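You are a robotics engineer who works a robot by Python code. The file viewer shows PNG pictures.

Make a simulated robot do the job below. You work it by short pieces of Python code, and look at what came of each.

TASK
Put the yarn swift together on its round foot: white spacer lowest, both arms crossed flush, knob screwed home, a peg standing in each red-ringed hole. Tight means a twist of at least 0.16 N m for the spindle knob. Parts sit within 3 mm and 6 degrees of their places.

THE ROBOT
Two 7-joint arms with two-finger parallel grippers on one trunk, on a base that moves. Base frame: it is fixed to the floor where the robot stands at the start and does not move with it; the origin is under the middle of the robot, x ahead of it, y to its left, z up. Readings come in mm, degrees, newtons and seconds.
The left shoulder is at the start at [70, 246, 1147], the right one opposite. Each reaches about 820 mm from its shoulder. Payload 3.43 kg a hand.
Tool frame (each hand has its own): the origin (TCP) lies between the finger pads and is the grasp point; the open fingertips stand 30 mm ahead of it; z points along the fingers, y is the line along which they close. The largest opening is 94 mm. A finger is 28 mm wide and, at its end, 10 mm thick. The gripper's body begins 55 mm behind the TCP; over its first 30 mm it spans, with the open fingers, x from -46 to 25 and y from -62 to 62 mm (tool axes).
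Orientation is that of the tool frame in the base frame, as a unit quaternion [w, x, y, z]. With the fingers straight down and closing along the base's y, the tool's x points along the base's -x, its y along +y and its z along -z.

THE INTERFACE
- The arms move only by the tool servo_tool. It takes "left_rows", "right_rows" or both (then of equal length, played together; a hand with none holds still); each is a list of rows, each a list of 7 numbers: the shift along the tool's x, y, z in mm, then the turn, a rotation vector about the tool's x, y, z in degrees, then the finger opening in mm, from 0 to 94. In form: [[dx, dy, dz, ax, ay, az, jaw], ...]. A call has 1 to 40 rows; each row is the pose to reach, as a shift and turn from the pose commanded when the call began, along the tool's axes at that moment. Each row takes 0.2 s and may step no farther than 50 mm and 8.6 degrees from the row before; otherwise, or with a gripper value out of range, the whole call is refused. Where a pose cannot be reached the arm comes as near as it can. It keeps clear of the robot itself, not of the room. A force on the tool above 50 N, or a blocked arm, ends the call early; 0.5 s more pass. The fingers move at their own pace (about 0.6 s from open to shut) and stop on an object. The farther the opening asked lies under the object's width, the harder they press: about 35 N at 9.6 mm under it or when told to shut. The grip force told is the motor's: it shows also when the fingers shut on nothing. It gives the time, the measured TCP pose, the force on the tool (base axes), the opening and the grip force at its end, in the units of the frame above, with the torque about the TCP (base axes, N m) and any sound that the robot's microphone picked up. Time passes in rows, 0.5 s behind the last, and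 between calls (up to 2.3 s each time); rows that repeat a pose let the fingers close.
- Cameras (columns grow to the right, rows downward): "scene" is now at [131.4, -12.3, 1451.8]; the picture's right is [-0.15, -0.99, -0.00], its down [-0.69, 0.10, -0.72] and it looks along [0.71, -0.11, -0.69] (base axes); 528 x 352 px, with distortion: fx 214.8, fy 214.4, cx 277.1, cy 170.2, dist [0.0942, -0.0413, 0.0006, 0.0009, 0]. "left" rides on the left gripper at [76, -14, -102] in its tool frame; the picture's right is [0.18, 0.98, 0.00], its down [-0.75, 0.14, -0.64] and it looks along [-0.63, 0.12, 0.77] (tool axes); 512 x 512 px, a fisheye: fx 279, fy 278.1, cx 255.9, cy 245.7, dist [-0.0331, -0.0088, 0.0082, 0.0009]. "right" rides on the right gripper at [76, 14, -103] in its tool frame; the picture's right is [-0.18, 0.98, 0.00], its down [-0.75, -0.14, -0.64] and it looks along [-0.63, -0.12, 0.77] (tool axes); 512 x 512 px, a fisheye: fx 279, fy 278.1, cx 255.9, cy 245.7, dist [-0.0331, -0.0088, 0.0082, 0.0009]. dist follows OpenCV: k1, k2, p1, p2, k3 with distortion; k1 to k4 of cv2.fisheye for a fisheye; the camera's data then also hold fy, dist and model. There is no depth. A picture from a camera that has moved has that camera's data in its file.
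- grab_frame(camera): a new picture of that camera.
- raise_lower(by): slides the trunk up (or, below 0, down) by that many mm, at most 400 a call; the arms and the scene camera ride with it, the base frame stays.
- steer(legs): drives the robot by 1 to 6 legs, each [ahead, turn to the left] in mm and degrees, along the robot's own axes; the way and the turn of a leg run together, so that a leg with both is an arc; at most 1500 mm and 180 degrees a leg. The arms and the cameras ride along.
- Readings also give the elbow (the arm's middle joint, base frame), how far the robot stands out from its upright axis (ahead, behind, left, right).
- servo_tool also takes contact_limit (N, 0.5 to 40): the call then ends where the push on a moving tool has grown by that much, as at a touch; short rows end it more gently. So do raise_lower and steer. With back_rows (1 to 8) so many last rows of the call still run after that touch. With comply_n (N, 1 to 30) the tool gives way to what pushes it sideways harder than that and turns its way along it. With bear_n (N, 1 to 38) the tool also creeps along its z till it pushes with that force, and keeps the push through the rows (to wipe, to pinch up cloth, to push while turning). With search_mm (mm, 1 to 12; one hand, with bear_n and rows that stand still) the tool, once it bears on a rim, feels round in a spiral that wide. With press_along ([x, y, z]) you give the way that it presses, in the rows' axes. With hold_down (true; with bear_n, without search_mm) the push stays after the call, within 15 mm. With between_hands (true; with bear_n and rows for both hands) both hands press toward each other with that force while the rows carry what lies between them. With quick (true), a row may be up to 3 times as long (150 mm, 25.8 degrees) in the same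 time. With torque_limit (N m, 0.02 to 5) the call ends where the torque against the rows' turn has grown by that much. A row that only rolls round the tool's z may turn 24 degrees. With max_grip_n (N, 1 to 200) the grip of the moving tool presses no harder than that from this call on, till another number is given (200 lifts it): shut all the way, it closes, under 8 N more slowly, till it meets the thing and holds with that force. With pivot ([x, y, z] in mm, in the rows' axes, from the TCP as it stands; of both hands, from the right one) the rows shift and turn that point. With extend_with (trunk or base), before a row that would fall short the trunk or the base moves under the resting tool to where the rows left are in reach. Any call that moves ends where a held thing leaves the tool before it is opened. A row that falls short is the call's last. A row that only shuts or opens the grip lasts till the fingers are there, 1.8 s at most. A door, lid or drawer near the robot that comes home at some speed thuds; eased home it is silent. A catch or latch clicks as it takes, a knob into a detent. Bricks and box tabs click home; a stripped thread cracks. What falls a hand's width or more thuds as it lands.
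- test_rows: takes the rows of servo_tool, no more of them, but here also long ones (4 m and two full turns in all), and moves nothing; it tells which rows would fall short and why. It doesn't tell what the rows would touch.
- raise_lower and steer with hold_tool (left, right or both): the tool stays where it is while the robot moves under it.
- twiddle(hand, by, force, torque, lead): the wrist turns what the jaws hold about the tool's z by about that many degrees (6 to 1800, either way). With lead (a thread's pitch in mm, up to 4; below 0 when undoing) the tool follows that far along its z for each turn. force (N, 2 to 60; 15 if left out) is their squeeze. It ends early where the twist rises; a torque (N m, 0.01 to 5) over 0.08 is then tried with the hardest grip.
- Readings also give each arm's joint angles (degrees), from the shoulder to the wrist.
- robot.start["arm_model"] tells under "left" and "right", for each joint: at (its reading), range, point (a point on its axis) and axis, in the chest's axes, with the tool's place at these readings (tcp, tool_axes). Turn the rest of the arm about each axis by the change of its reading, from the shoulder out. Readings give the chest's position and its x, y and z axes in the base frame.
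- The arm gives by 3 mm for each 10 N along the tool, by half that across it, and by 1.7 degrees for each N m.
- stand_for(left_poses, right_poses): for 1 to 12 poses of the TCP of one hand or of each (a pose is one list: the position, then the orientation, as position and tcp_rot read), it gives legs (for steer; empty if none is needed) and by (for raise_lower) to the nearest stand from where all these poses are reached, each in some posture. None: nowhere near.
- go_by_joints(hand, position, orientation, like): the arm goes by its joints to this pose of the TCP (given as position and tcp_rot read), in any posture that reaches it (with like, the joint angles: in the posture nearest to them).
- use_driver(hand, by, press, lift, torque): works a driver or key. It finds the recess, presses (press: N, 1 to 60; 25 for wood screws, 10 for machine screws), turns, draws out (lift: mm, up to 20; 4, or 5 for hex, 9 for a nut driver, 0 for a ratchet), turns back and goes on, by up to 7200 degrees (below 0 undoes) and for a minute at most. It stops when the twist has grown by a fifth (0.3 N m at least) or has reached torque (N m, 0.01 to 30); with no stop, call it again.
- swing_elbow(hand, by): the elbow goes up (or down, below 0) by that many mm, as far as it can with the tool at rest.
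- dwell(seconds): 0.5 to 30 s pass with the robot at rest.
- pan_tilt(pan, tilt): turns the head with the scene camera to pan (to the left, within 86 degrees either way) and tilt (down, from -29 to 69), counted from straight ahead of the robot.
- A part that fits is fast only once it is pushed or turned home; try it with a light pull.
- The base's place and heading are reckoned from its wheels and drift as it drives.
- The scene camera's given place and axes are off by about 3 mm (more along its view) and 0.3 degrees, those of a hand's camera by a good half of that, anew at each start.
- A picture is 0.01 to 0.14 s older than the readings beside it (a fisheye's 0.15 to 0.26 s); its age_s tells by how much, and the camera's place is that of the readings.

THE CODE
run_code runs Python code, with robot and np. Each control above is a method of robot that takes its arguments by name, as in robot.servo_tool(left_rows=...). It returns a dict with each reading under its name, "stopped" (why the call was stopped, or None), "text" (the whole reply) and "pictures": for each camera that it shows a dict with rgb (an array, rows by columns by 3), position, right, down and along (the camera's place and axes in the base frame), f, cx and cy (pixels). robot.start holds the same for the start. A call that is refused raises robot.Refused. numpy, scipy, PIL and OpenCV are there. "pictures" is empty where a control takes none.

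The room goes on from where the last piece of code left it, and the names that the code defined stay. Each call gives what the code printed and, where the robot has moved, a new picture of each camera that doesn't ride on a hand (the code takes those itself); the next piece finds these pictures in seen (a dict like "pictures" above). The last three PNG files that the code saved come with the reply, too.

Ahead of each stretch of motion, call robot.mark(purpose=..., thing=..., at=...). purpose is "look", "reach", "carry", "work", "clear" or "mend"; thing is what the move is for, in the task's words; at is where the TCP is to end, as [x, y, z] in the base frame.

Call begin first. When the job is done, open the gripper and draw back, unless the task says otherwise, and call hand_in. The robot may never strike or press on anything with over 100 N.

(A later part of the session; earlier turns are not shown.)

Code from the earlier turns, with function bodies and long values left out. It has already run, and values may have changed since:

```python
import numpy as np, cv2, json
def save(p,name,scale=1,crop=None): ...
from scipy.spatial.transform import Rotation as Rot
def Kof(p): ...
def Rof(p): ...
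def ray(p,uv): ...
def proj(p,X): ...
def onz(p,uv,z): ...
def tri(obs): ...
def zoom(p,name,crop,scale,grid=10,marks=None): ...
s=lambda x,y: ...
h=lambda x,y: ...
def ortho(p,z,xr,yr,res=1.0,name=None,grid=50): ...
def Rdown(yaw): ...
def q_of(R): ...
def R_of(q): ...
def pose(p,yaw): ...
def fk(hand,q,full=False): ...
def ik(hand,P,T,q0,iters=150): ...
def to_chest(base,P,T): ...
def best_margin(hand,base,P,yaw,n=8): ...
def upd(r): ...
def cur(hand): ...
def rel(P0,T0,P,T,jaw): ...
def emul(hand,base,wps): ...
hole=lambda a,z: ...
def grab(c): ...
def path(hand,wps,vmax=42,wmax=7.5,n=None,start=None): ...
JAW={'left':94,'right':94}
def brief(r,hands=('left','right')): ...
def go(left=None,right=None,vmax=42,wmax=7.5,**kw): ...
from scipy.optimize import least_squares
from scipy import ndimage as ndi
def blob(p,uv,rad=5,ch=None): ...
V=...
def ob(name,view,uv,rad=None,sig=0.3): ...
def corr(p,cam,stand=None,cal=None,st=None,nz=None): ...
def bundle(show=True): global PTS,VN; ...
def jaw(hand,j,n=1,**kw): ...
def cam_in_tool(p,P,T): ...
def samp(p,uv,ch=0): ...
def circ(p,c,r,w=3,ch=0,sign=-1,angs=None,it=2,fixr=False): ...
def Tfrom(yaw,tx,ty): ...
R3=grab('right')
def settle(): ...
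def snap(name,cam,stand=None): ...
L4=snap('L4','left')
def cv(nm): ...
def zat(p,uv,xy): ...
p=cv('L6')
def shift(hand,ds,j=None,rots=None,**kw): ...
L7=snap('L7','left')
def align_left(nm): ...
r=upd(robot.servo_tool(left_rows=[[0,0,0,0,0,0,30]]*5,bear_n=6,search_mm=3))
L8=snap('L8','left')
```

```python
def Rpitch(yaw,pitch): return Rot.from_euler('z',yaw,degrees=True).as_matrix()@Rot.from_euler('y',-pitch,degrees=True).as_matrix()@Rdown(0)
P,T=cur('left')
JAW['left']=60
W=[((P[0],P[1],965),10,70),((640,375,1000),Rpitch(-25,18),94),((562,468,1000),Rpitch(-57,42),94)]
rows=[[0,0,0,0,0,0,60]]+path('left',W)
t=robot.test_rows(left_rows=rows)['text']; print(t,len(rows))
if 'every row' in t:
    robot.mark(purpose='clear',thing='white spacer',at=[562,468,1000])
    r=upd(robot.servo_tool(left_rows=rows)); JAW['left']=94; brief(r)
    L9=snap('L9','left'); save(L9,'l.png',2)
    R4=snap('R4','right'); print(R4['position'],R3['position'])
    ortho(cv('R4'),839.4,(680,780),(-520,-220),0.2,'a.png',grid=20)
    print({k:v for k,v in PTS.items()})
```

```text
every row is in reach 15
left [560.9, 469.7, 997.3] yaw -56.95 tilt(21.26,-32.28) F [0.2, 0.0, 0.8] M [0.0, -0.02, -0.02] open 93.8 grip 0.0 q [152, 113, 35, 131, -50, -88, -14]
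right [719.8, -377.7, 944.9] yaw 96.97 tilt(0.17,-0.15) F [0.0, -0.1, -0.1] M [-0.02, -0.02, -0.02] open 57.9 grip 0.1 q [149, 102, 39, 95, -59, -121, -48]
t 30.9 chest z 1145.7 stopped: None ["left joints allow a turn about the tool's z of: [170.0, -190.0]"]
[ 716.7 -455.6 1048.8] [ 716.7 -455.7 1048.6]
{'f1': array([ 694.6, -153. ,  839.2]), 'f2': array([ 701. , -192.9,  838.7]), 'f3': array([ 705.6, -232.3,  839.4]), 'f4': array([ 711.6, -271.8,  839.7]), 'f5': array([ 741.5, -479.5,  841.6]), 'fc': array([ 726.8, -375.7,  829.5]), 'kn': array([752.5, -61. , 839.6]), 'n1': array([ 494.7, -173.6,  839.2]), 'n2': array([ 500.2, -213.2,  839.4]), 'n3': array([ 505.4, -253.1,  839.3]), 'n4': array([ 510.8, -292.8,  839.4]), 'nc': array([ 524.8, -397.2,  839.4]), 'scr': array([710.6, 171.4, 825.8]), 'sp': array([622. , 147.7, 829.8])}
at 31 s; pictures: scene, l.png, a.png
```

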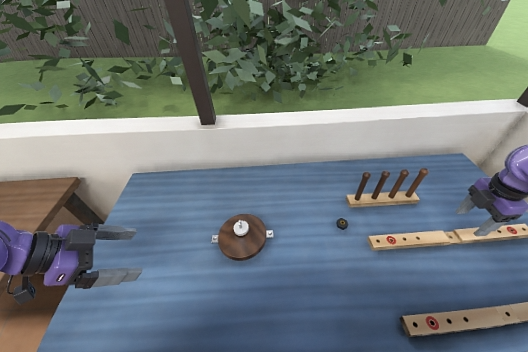

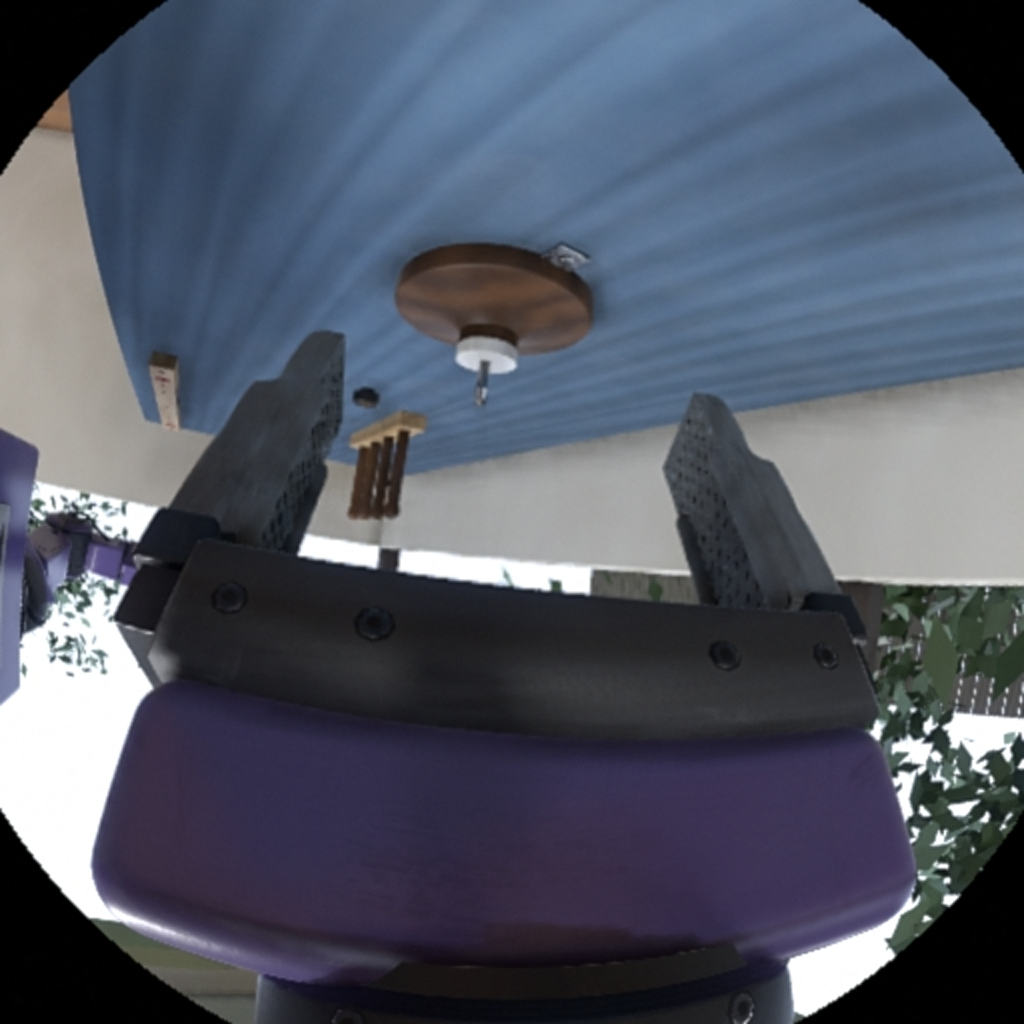

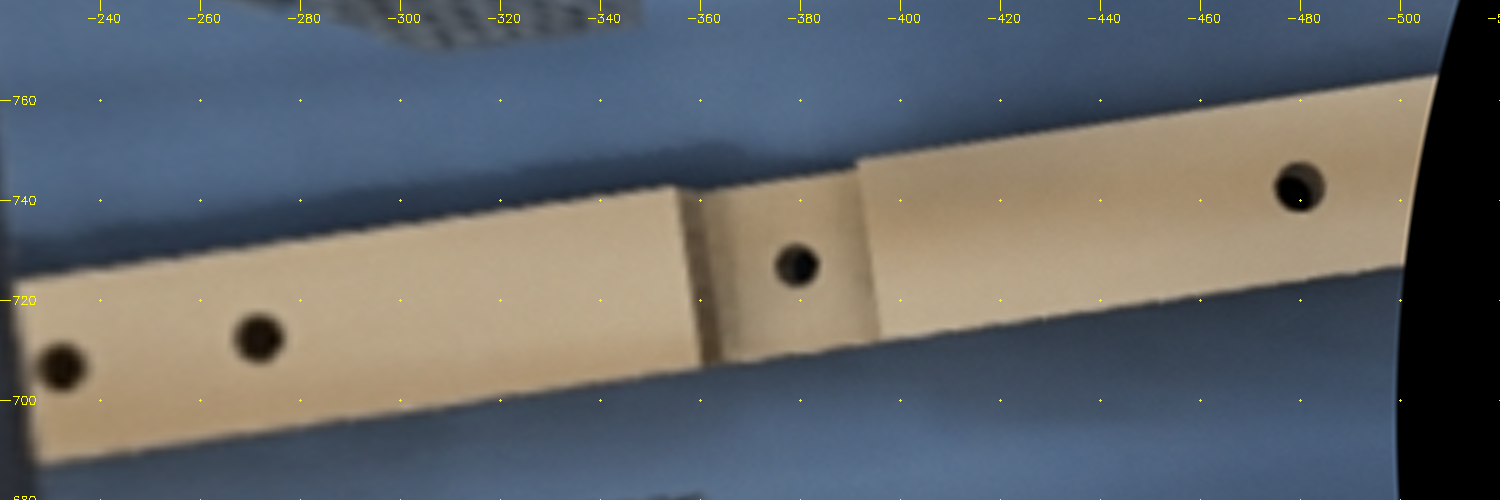

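```python
robot.mark(purpose='reach',thing='lower arm (notch up)',at=[727.2,-375.8,851.8])
go(right=[((727.2,-375.8,890),98.26,58),((727.2,-375.8,851.8),98.26,58)],vmax=25)
r=jaw('right',20)
R5=snap('R5','right'); save(R5,'r.png',2)
```

```text
right [727.5, -375.3, 851.0] yaw 98.19 tilt(0.17,-0.15) F [0.5, 0.5, 0.0] M [0.04, 0.02, 0.0] open 57.9 grip 0.0 q [148, 98, 22, 90, -68, -95, -62]
t 32.7 chest z 1145.7 stopped: None ["right joints allow a turn about the tool's z of: [230.0, -110.0]"]
right [727.7, -375.3, 850.8] yaw 98.19 tilt(0.09,-0.08) F [0.4, 0.2, -0.3] M [-0.02, 0.04, -0.03] open 36.1 grip 35.2 q [148, 98, 21, 90, -68, -95, -62]
t 33.6 chest z 1145.7 stopped: None ["right joints allow a turn about the tool's z of: [230.0, -110.0]"]
at 34 s; pictures: scene, r.png
```

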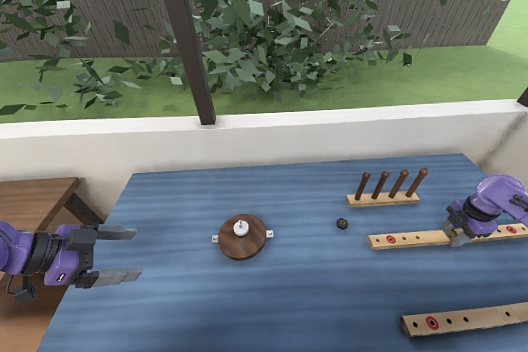

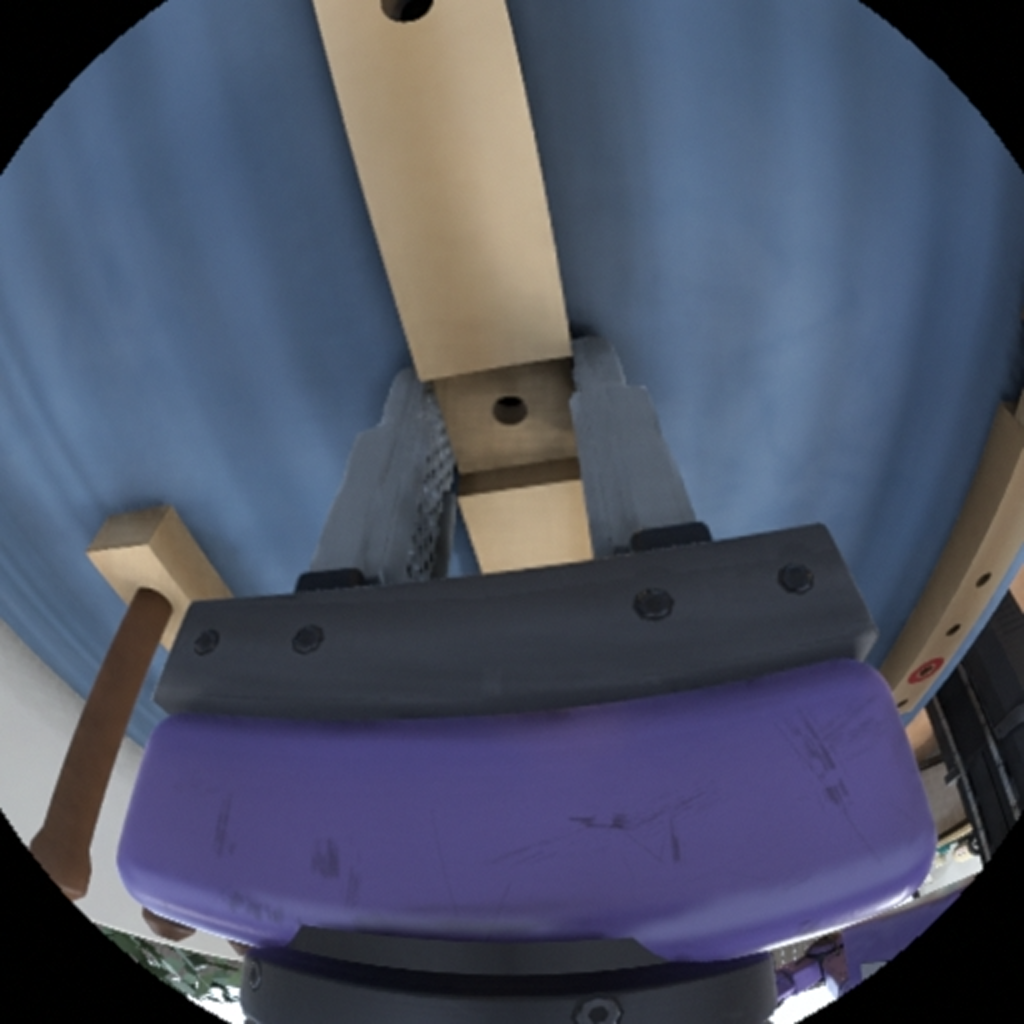

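```python
robot.mark(purpose='carry',thing='lower arm (notch up)',at=[699.5,255.9,906])
go(right=[((727.5,-368,930),98.2,20),((730,-80,978),97,20),((704,225,972),96,20),((699.5,255.9,950),96,20)],vmax=38)
brief(settle(),['right'])
R6=snap('R6','right'); L10=snap('L10','left'); save(R6,'r.png',2); zoom(L10,'a.png',(150,100,400,290),5,grid=20);
```

```text
right [696.7, 252.5, 950.6] yaw 96.32 tilt(-0.09,0.24) F [0.6, -0.5, -2.4] M [0.0, 0.04, 0.01] open 36.1 grip 34.9 q [117, 1, 57, 82, -34, -77, 1]
t 38.2 chest z 1145.4 stopped: None ["right joints allow a turn about the tool's z of: [130.0, -220.0]"]
right [696.9, 252.9, 950.9] yaw 96.32 tilt(0.07,0.25) F [0.6, -0.3, -3.4] M [0.01, 0.02, -0.01] open 36.1 grip 35.1 q [117, 1, 57, 82, -34, -77, 1]
t 38.7 chest z 1145.4 stopped: None []
at 39 s; pictures: scene, r.png, a.png
```

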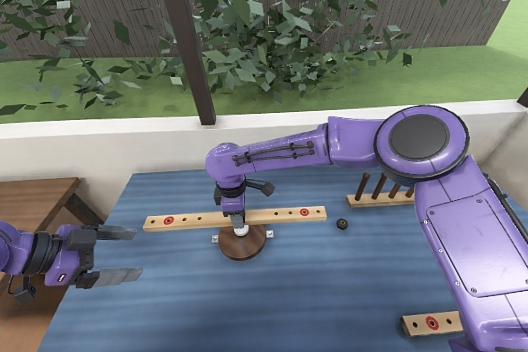

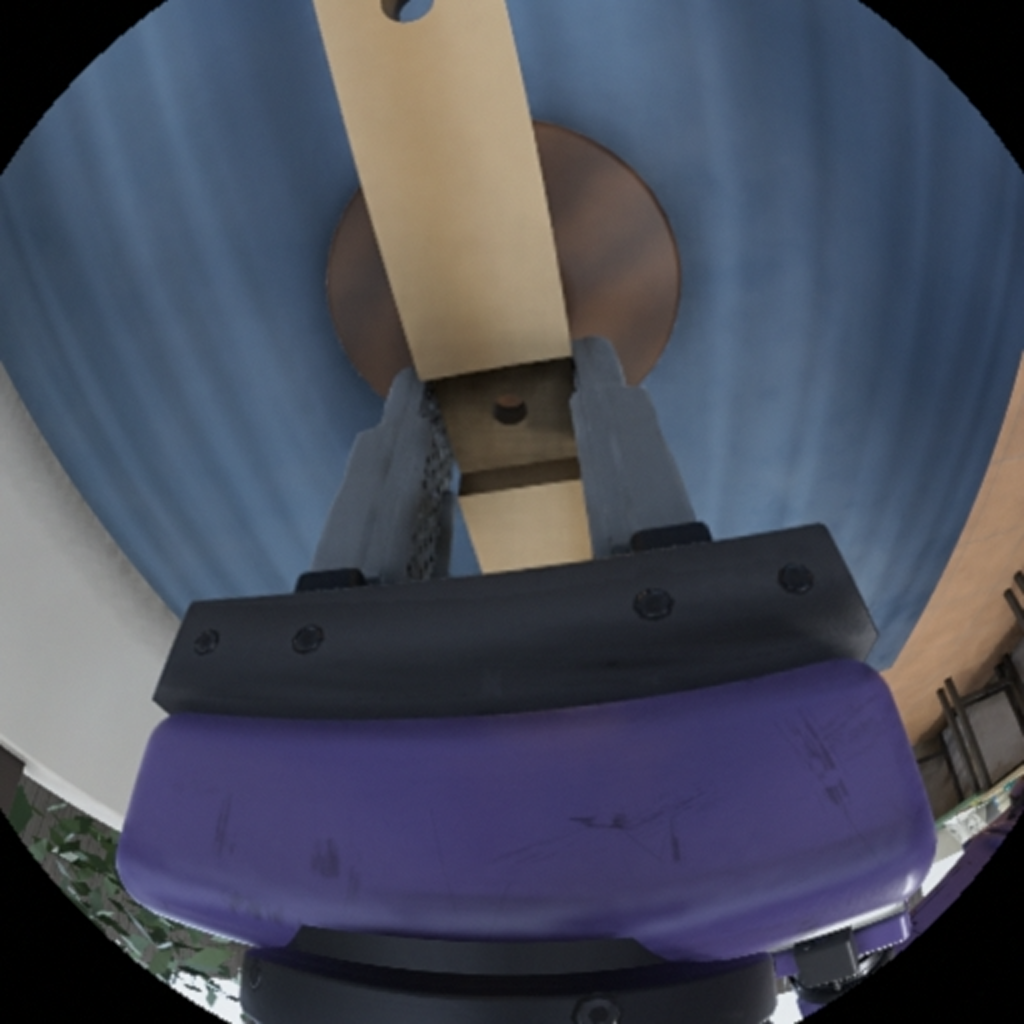

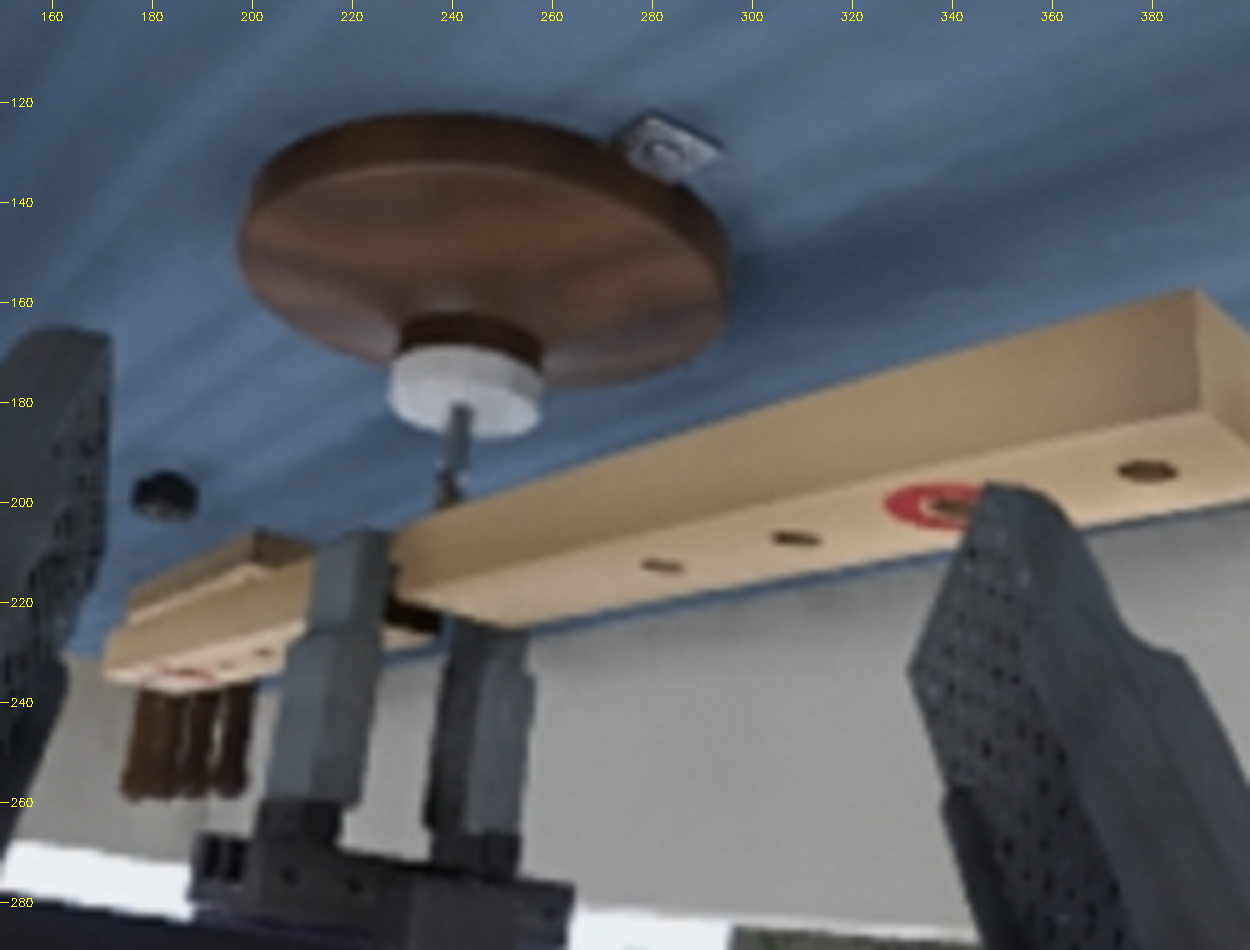

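```python
def edge1(p,P0,n,w,ch,sign):
    rr=np.linspace(-w,w,61); P=P0+rr[:,None]*n
    g=ndi.gaussian_filter1d(samp(p,proj(p,P),ch),3,order=1,mode='nearest')*sign
    k=g.argmax(); lo=k;hi=k
    while lo>0 and g[lo-1]>0.3*g[k]: lo-=1
    while hi<60 and g[hi+1]>0.3*g[k]: hi+=1
    ww=np.maximum(g[lo:hi+1],1e-9); return (rr[lo:hi+1]*ww).sum()/ww.sum()
def bar(p,c,yaw,ss,w=3,ch=(1,0,-0.5),hw=18):
    """edges of a bar: per side (offset at s=0, angle deg)"""
    a=np.radians(yaw); u=np.array([np.cos(a),np.sin(a),0]); n=np.array([-np.sin(a),np.cos(a),0]); out=[]
    for sd in (1,-1):
        e=np.array([sd*(hw+edge1(p,np.array(c)+s_*u+sd*hw*n,sd*n,w,ch,-1)) for s_ in ss])
        sol=least_squares(lambda x:x[0]+x[1]*np.array(ss)-e,[np.median(e),0],loss='cauchy',f_scale=0.15)
        out.append((round(float(sol.x[0]),2),round(float(yaw+np.degrees(sol.x[1])),2),round(float(np.median(abs(sol.fun))),2)))
    return out
print('R4',bar(cv('R4'),(727.3,-375.8,839.4),98.26,np.r_[-120:-22:4,24:140:4]))
h4=circ(cv('R4'),(712.4,-271.8,839.4),5,w=2,sign=1); h5=circ(cv('R4'),(742.6,-480,839.4),5,w=2,sign=1); print(h4[:3],h5[:3],np.linalg.norm(h4[0]-h5[0]),circ(cv('R4'),(727.4,-375.8,829.4),4.4,w=2,sign=1)[:3])
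print('R5',bar(cv('R5'),(727.7,-375.3,839.4),98.2,np.r_[-100:-22:3,24:44:2]),circ(cv('R5'),onz(cv('R5'),h(510,410),829.4),4.4,w=2,sign=1)[:3])
p=cv('R6'); dz=R6['position'][2]-R5['position'][2]
hc=circ(p,onz(p,h(510,410),829.4+dz),4.4,w=2,sign=1,ch=1); print('hole',hc[:3],cam_in_tool(R6,*R6['tcp'])[0],cam_in_tool(R5,*R5['tcp'])[0])
print('R6',bar(p,(hc[0][0],hc[0][1],839.4+dz),96.3,np.r_[-100:-22:3,24:44:2]))
f=circ(p,(699,255,837.7),74,w=5,ch=(1,0,-1),angs=np.r_[-30:50:2,145:225:2],it=3); print('foot',f[:3])
zoom(R6,'a.png',(140,40,370,260),4,marks=np.r_[f[3],hc[3]],grid=20);
```

```text
R4 [(18.28, 98.29, 0.05), (-18.46, 98.25, 0.04)]
(array([ 712.4, -271.8,  839.4]), 4.65, 0.05) (array([ 742.7, -479.9,  839.4]), 4.9, 0.03) 210.38159135968766 (array([ 727.4, -375.7,  829.4]), 4.32, 0.05)
R5 [(17.16, 98.04, 0.04), (-19.42, 98.14, 0.03)] (array([ 728.5, -373.7,  829.4]), 4.51, 0.04)
hole (array([698.1, 256.6, 927.4]), 4.32, 0.13) [  75.3   12.5 -102.8] [  76.3   13.1 -104.5]
R6 [(18.25, 96.4, 0.03), (-18.48, 96.35, 0.02)]
foot (array([701.3, 254.9, 837.7]), 73.98, 0.07)
at 39 s; pictures: a.png
```

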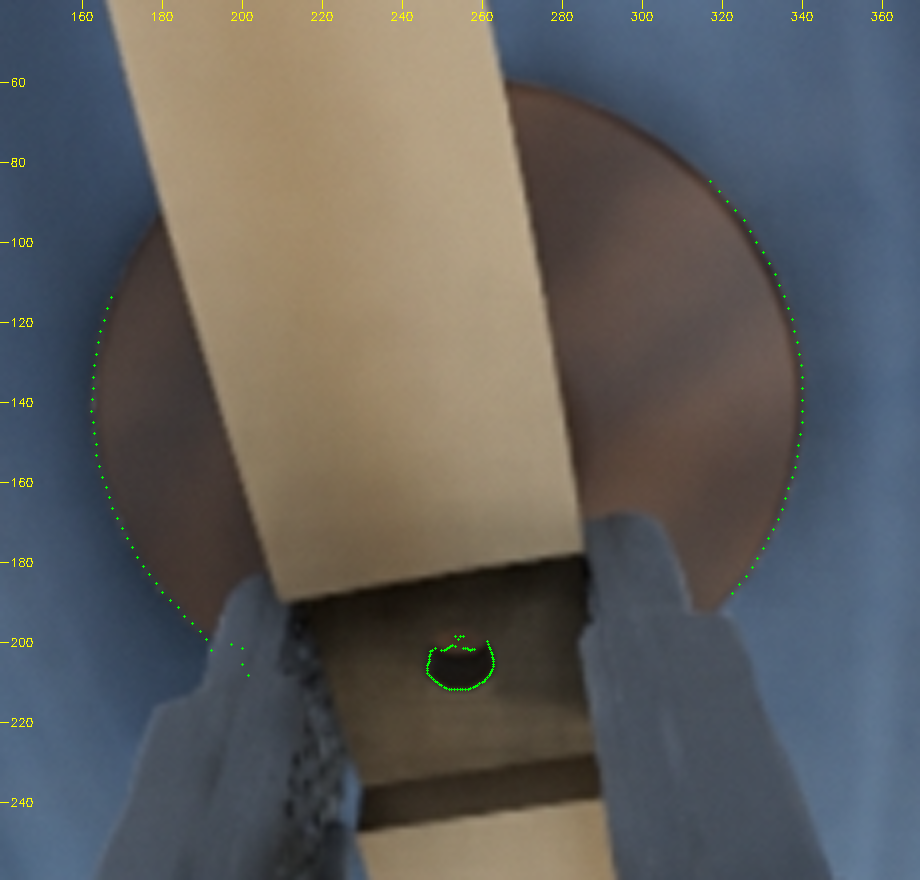

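```python
HPX=proj(cv('R5'),(728.5,-373.7,829.4)); HDZ=829.4-R5['position'][2]
def footc(p,angs):
    z=837.7
    for _ in range(2):
        f=circ(p,(700,255,z),74,w=5,ch=(1,0,-1),angs=angs,it=3)
        z=p['position'][2]-(p['position'][2]-z)*73.88/f[1]
    return f
def align_r(nm):
    p=cv(nm); hc=onz(p,HPX,V[nm][0]['position'][2]+HDZ); f=footc(p,np.r_[-12:38:2,146:205:2])
    print('hole',hc,'foot',f[:3],'delta',(f[0]-hc)[:2].round(2).tolist(),'gap',hc[2]-10-(f[0][2]+71.3)); return (f[0]-hc)[:2]
d=align_r('R6')
shift('right',[(d[0],d[1],-4),(d[0],d[1],-6.5)])
brief(settle(),['right']); snap('R7','right'); d=align_r('R7')
```

```text
hole [698.2 256.3 927.4] foot (array([701.3, 254.6, 838.1]), 73.88, 0.07) delta [3.12, -1.72] gap 7.961600315253236
right [701.2, 253.0, 945.8] yaw 96.32 tilt(0.07,0.25) F [-0.3, 0.5, -2.3] M [0.01, 0.02, 0.01] open 36.1 grip 35.2 q [116, 1, 56, 82, -34, -77, 0]
t 39.5 chest z 1145.4 stopped: None ["right joints allow a turn about the tool's z of: [130.0, -200.0]"]
right [701.1, 253.0, 945.7] yaw 96.32 tilt(0.07,0.25) F [0.2, -0.1, -1.7] M [-0.01, 0.0, 0.02] open 36.1 grip 35.6 q [116, 1, 56, 82, -34, -77, 0]
t 40.0 chest z 1145.4 stopped: None []
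hole [701.1 255.3 921.2] foot (array([700.2, 255.2, 838.3]), 73.88, 0.06) delta [-0.92, -0.17] gap 1.6325923595546783
at 40 s; pictures: scene
```

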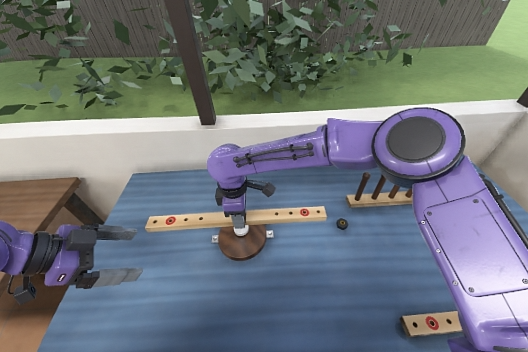

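```python
r=shift('right',[(-0.8,-0.2,-z) for z in (0.3,2,4,6,9,14,19,24,29,32,34.5,36,37)],contact_limit=6)
R8=snap('R8','right'); zoom(R8,'a.png',(140,60,380,290),4,grid=20); align_r('R8')
```

```text
right [699.1, 252.0, 940.9] yaw 96.32 tilt(0.07,0.25) F [0.4, -0.8, 0.1] M [0.01, -0.02, -0.04] open 36.1 grip 35.1 q [116, 1, 56, 82, -35, -76, 0]
t 41.9 chest z 1145.8 stopped: stopped in row 7 (right hand): the force on the tool changed by as much as was asked; the commanded pose now lies on the row's line, as far along as the tool got ["right joints allow a turn about the tool's z of: [130.0, -200.0]", "stopped in row 7 (right hand): the force on the tool changed by as much as was asked; the commanded pose now lies on the row's line, as far along as the tool got"]
hole [701.1 253.8 918.2] foot (array([701.9, 253.8, 839.4]), 73.88, 0.05) delta [0.83, -0.04] gap -2.4964646300326194
at 42 s; pictures: scene, a.png
```

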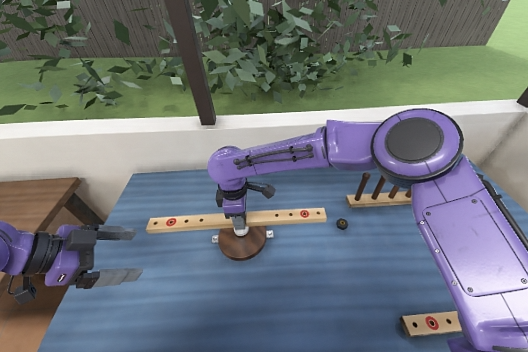

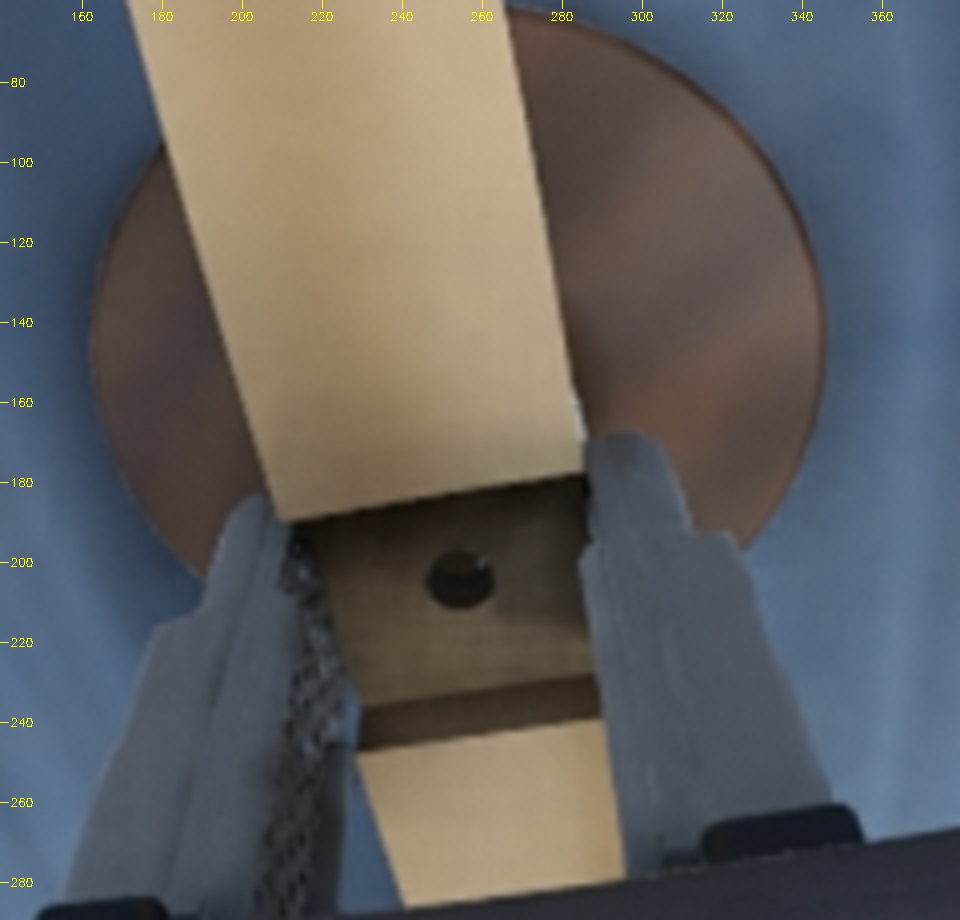

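```python
r=upd(robot.servo_tool(right_rows=[[0,0,0,0,0,0,20]]*3,bear_n=8,search_mm=3)); brief(r,['right'])
R9=snap('R9','right'); zoom(R9,'a.png',(130,40,390,290),4,grid=20); align_r('R9')
L11=snap('L11','left'); zoom(L11,'b.png',(150,100,400,290),5,grid=20);
```

```text
right [699.7, 253.9, 925.4] yaw 96.32 tilt(-0.25,0.07) F [-0.5, 0.1, -2.2] M [-0.02, 0.0, 0.0] open 36.1 grip 34.7 q [115, 0, 55, 81, -35, -74, -1]
t 47.5 chest z 1145.6 stopped: stopped in row 3 (right hand): it sank and bears again, or is held from two sides; the commanded pose is now the measured one ["right joints allow a turn about the tool's z of: [130.0, -200.0]", 'the right tool went since the first touch: [1.0, 2.9, -14.2]', 'stopped in row 3 (right hand): it sank and bears again, or is held from two sides; the commanded pose is now the measured one']
hole [700.4 257.1 903.2] foot (array([700.9, 254.8, 837. ]), 73.88, 0.07) delta [0.5, -2.29] gap -15.14752120771584
at 48 s; pictures: scene, a.png, b.png
```

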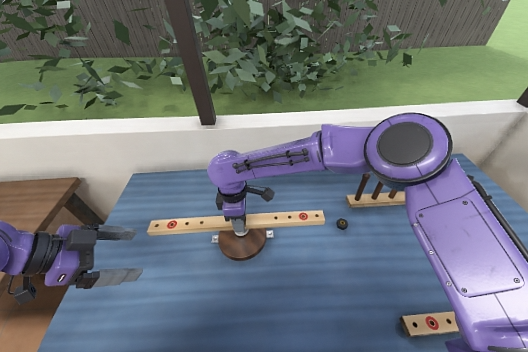

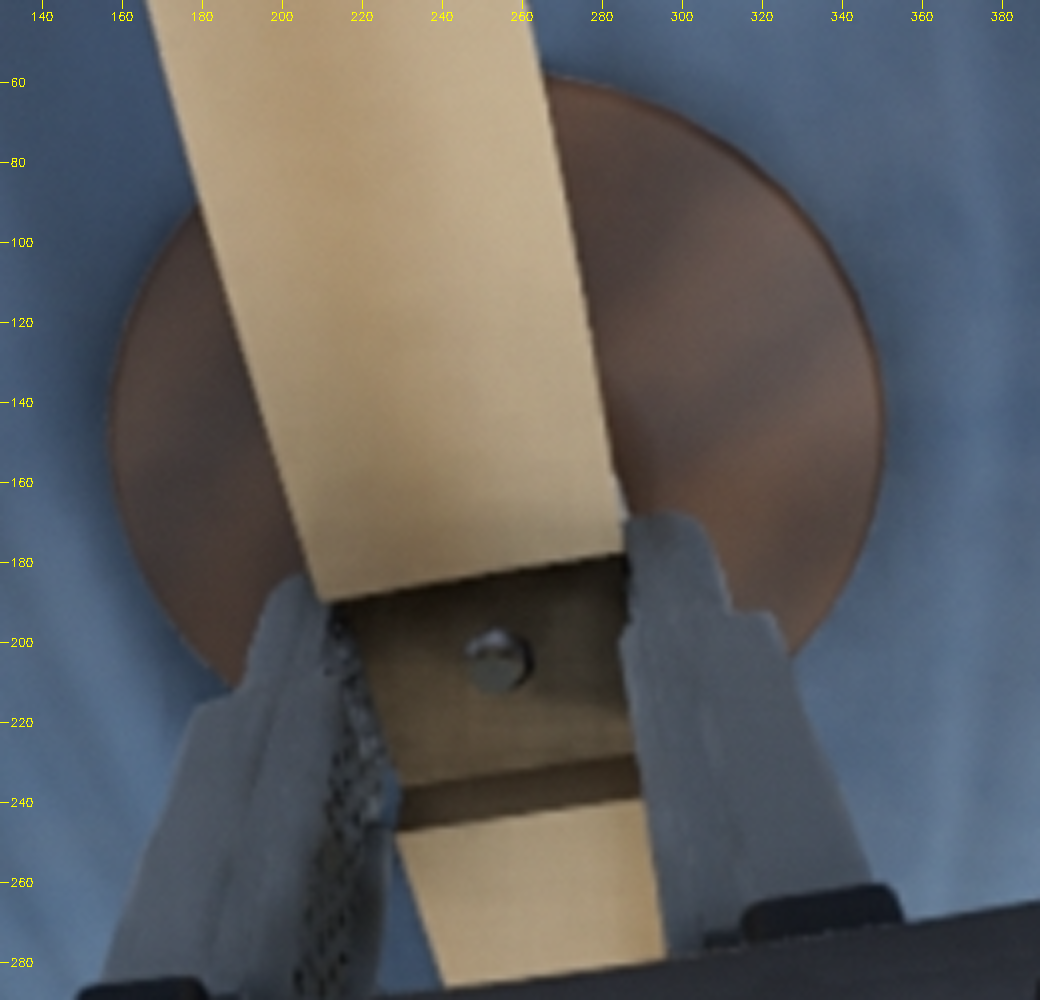

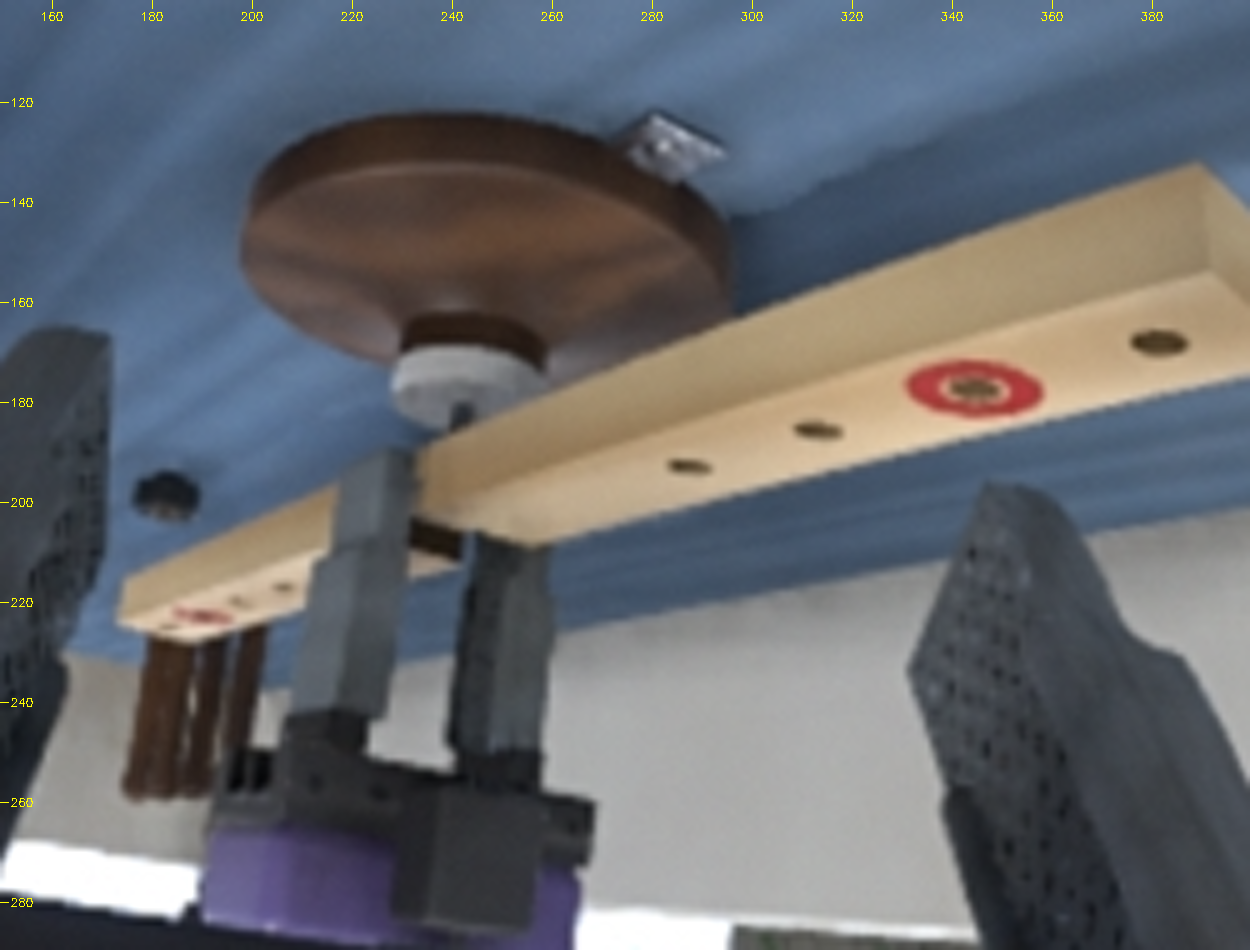

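```python
r=shift('right',[(0.2,0,-z) for z in (1.5,4,8,12,16,19,21,22.5)],contact_limit=8)
R10=snap('R10','right'); zoom(R10,'a.png',(130,40,390,290),4,grid=20); align_r('R10')
L11=snap('L11','left'); zoom(L11,'b.png',(150,100,400,290),5,grid=20);
```

```text
right [700.7, 255.1, 906.4] yaw 96.16 tilt(-0.16,-0.01) F [0.1, -1.8, 2.3] M [-0.12, -0.04, -0.01] open 36.1 grip 35.2 q [113, -1, 53, 80, -37, -72, -1]
t 49.4 chest z 1148.1 stopped: None ["right joints allow a turn about the tool's z of: [130.0, -190.0]"]
hole [700.9 258.1 883.9] foot (array([700.6, 255.2, 838.4]), 73.88, 0.05) delta [-0.31, -2.85] gap -35.77588241860451
at 49 s; pictures: scene, a.png, b.png
```

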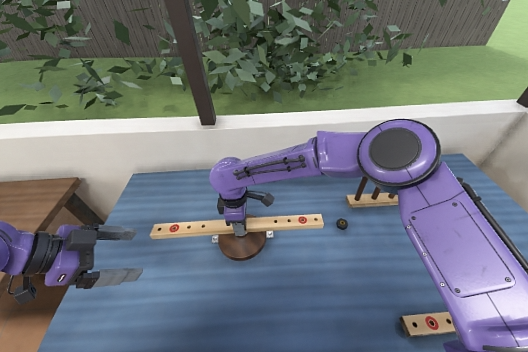

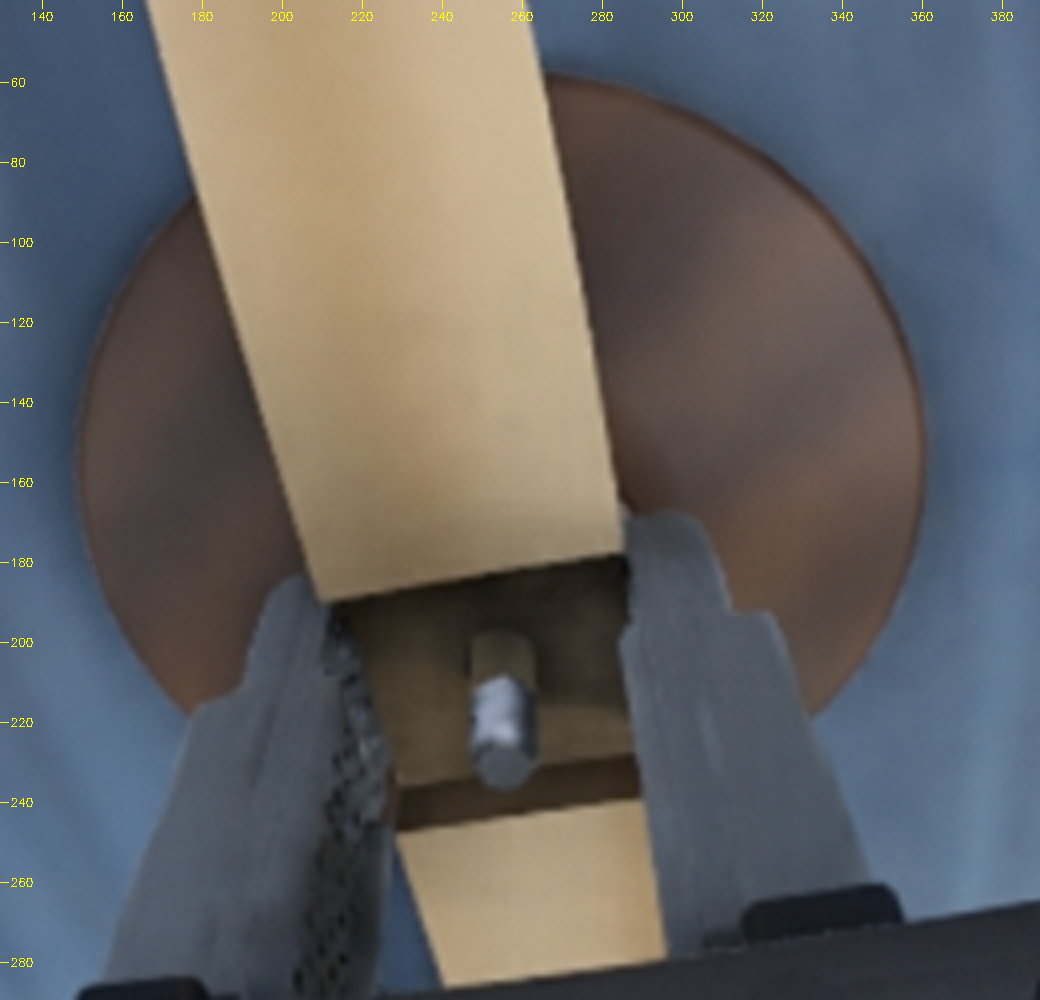

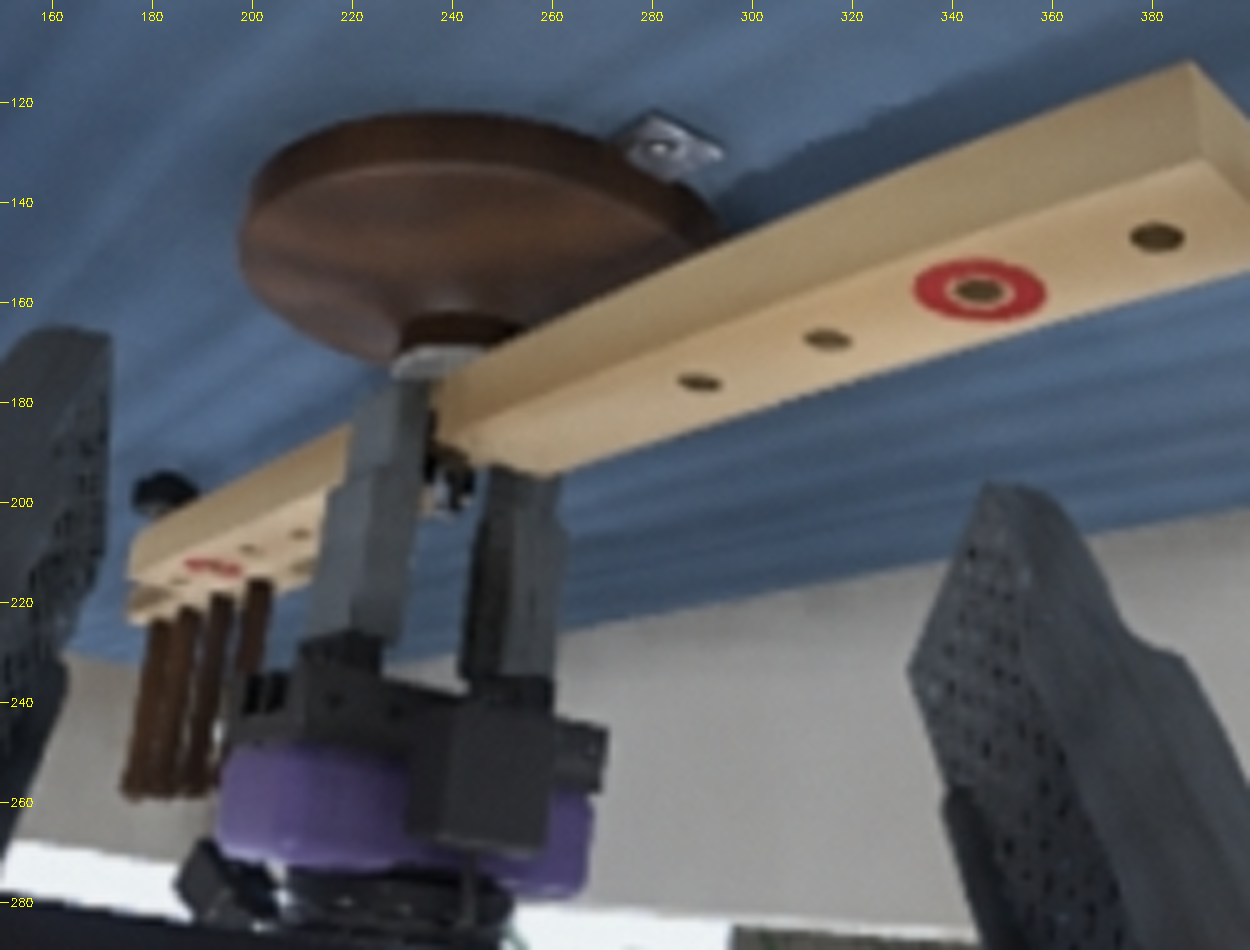

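```python
P,T=cur('right'); JAW['right']=56
robot.mark(purpose='clear',thing='lower arm (notch up)',at=[700,255,975])
W=[((P[0],P[1],965),96.2,56),((700,20,1000),97,56),((640,-230,985),97.6,56),((520,-362,925),97.67,56)]
rows=[[0,0,0,0,0,0,56]]+path('right',W)
t=robot.test_rows(right_rows=rows)['text']; print(t,len(rows))
if 'every row' in t:
    r=shift('right',[(0,0,0),(0,0,20),(0,0,58)],j=56)
    robot.mark(purpose='reach',thing='upper arm (notch down)',at=[520,-362,852])
    go(right=W[1:])
    brief(settle(),['right'])
    R11=snap('R11','right'); save(R11,'r.png',2); S11=snap('S11','scene'); L12=snap('L12','left'); zoom(L12,'b.png',(150,100,400,290),5,grid=20)
```

```text
every row is in reach 22
right [700.2, 253.9, 962.9] yaw 96.16 tilt(-0.17,0.15) F [0.5, -0.4, -0.4] M [0.01, 0.03, 0.01] open 55.9 grip 0.0 q [119, 0, 56, 81, -30, -78, -1]
t 51.3 chest z 1148.0 stopped: None ["right joints allow a turn about the tool's z of: [120.0, -220.0]"]
right [520.3, -361.6, 923.9] yaw 97.38 tilt(0.07,0.25) F [0.1, -0.1, 0.3] M [0.0, 0.03, 0.02] open 55.9 grip 0.0 q [118, 142, 72, 131, -59, -131, -49]
t 55.5 chest z 1148.3 stopped: None ["right joints allow a turn about the tool's z of: [240.0, -130.0]"]
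right [520.1, -361.6, 923.9] yaw 97.38 tilt(-0.01,0.16) F [0.6, -0.1, -0.5] M [0.01, -0.02, -0.03] open 55.9 grip 0.0 q [118, 142, 72, 131, -59, -131, -49]
t 56.0 chest z 1148.3 stopped: None []
at 56 s; pictures: scene, r.png, b.png
```

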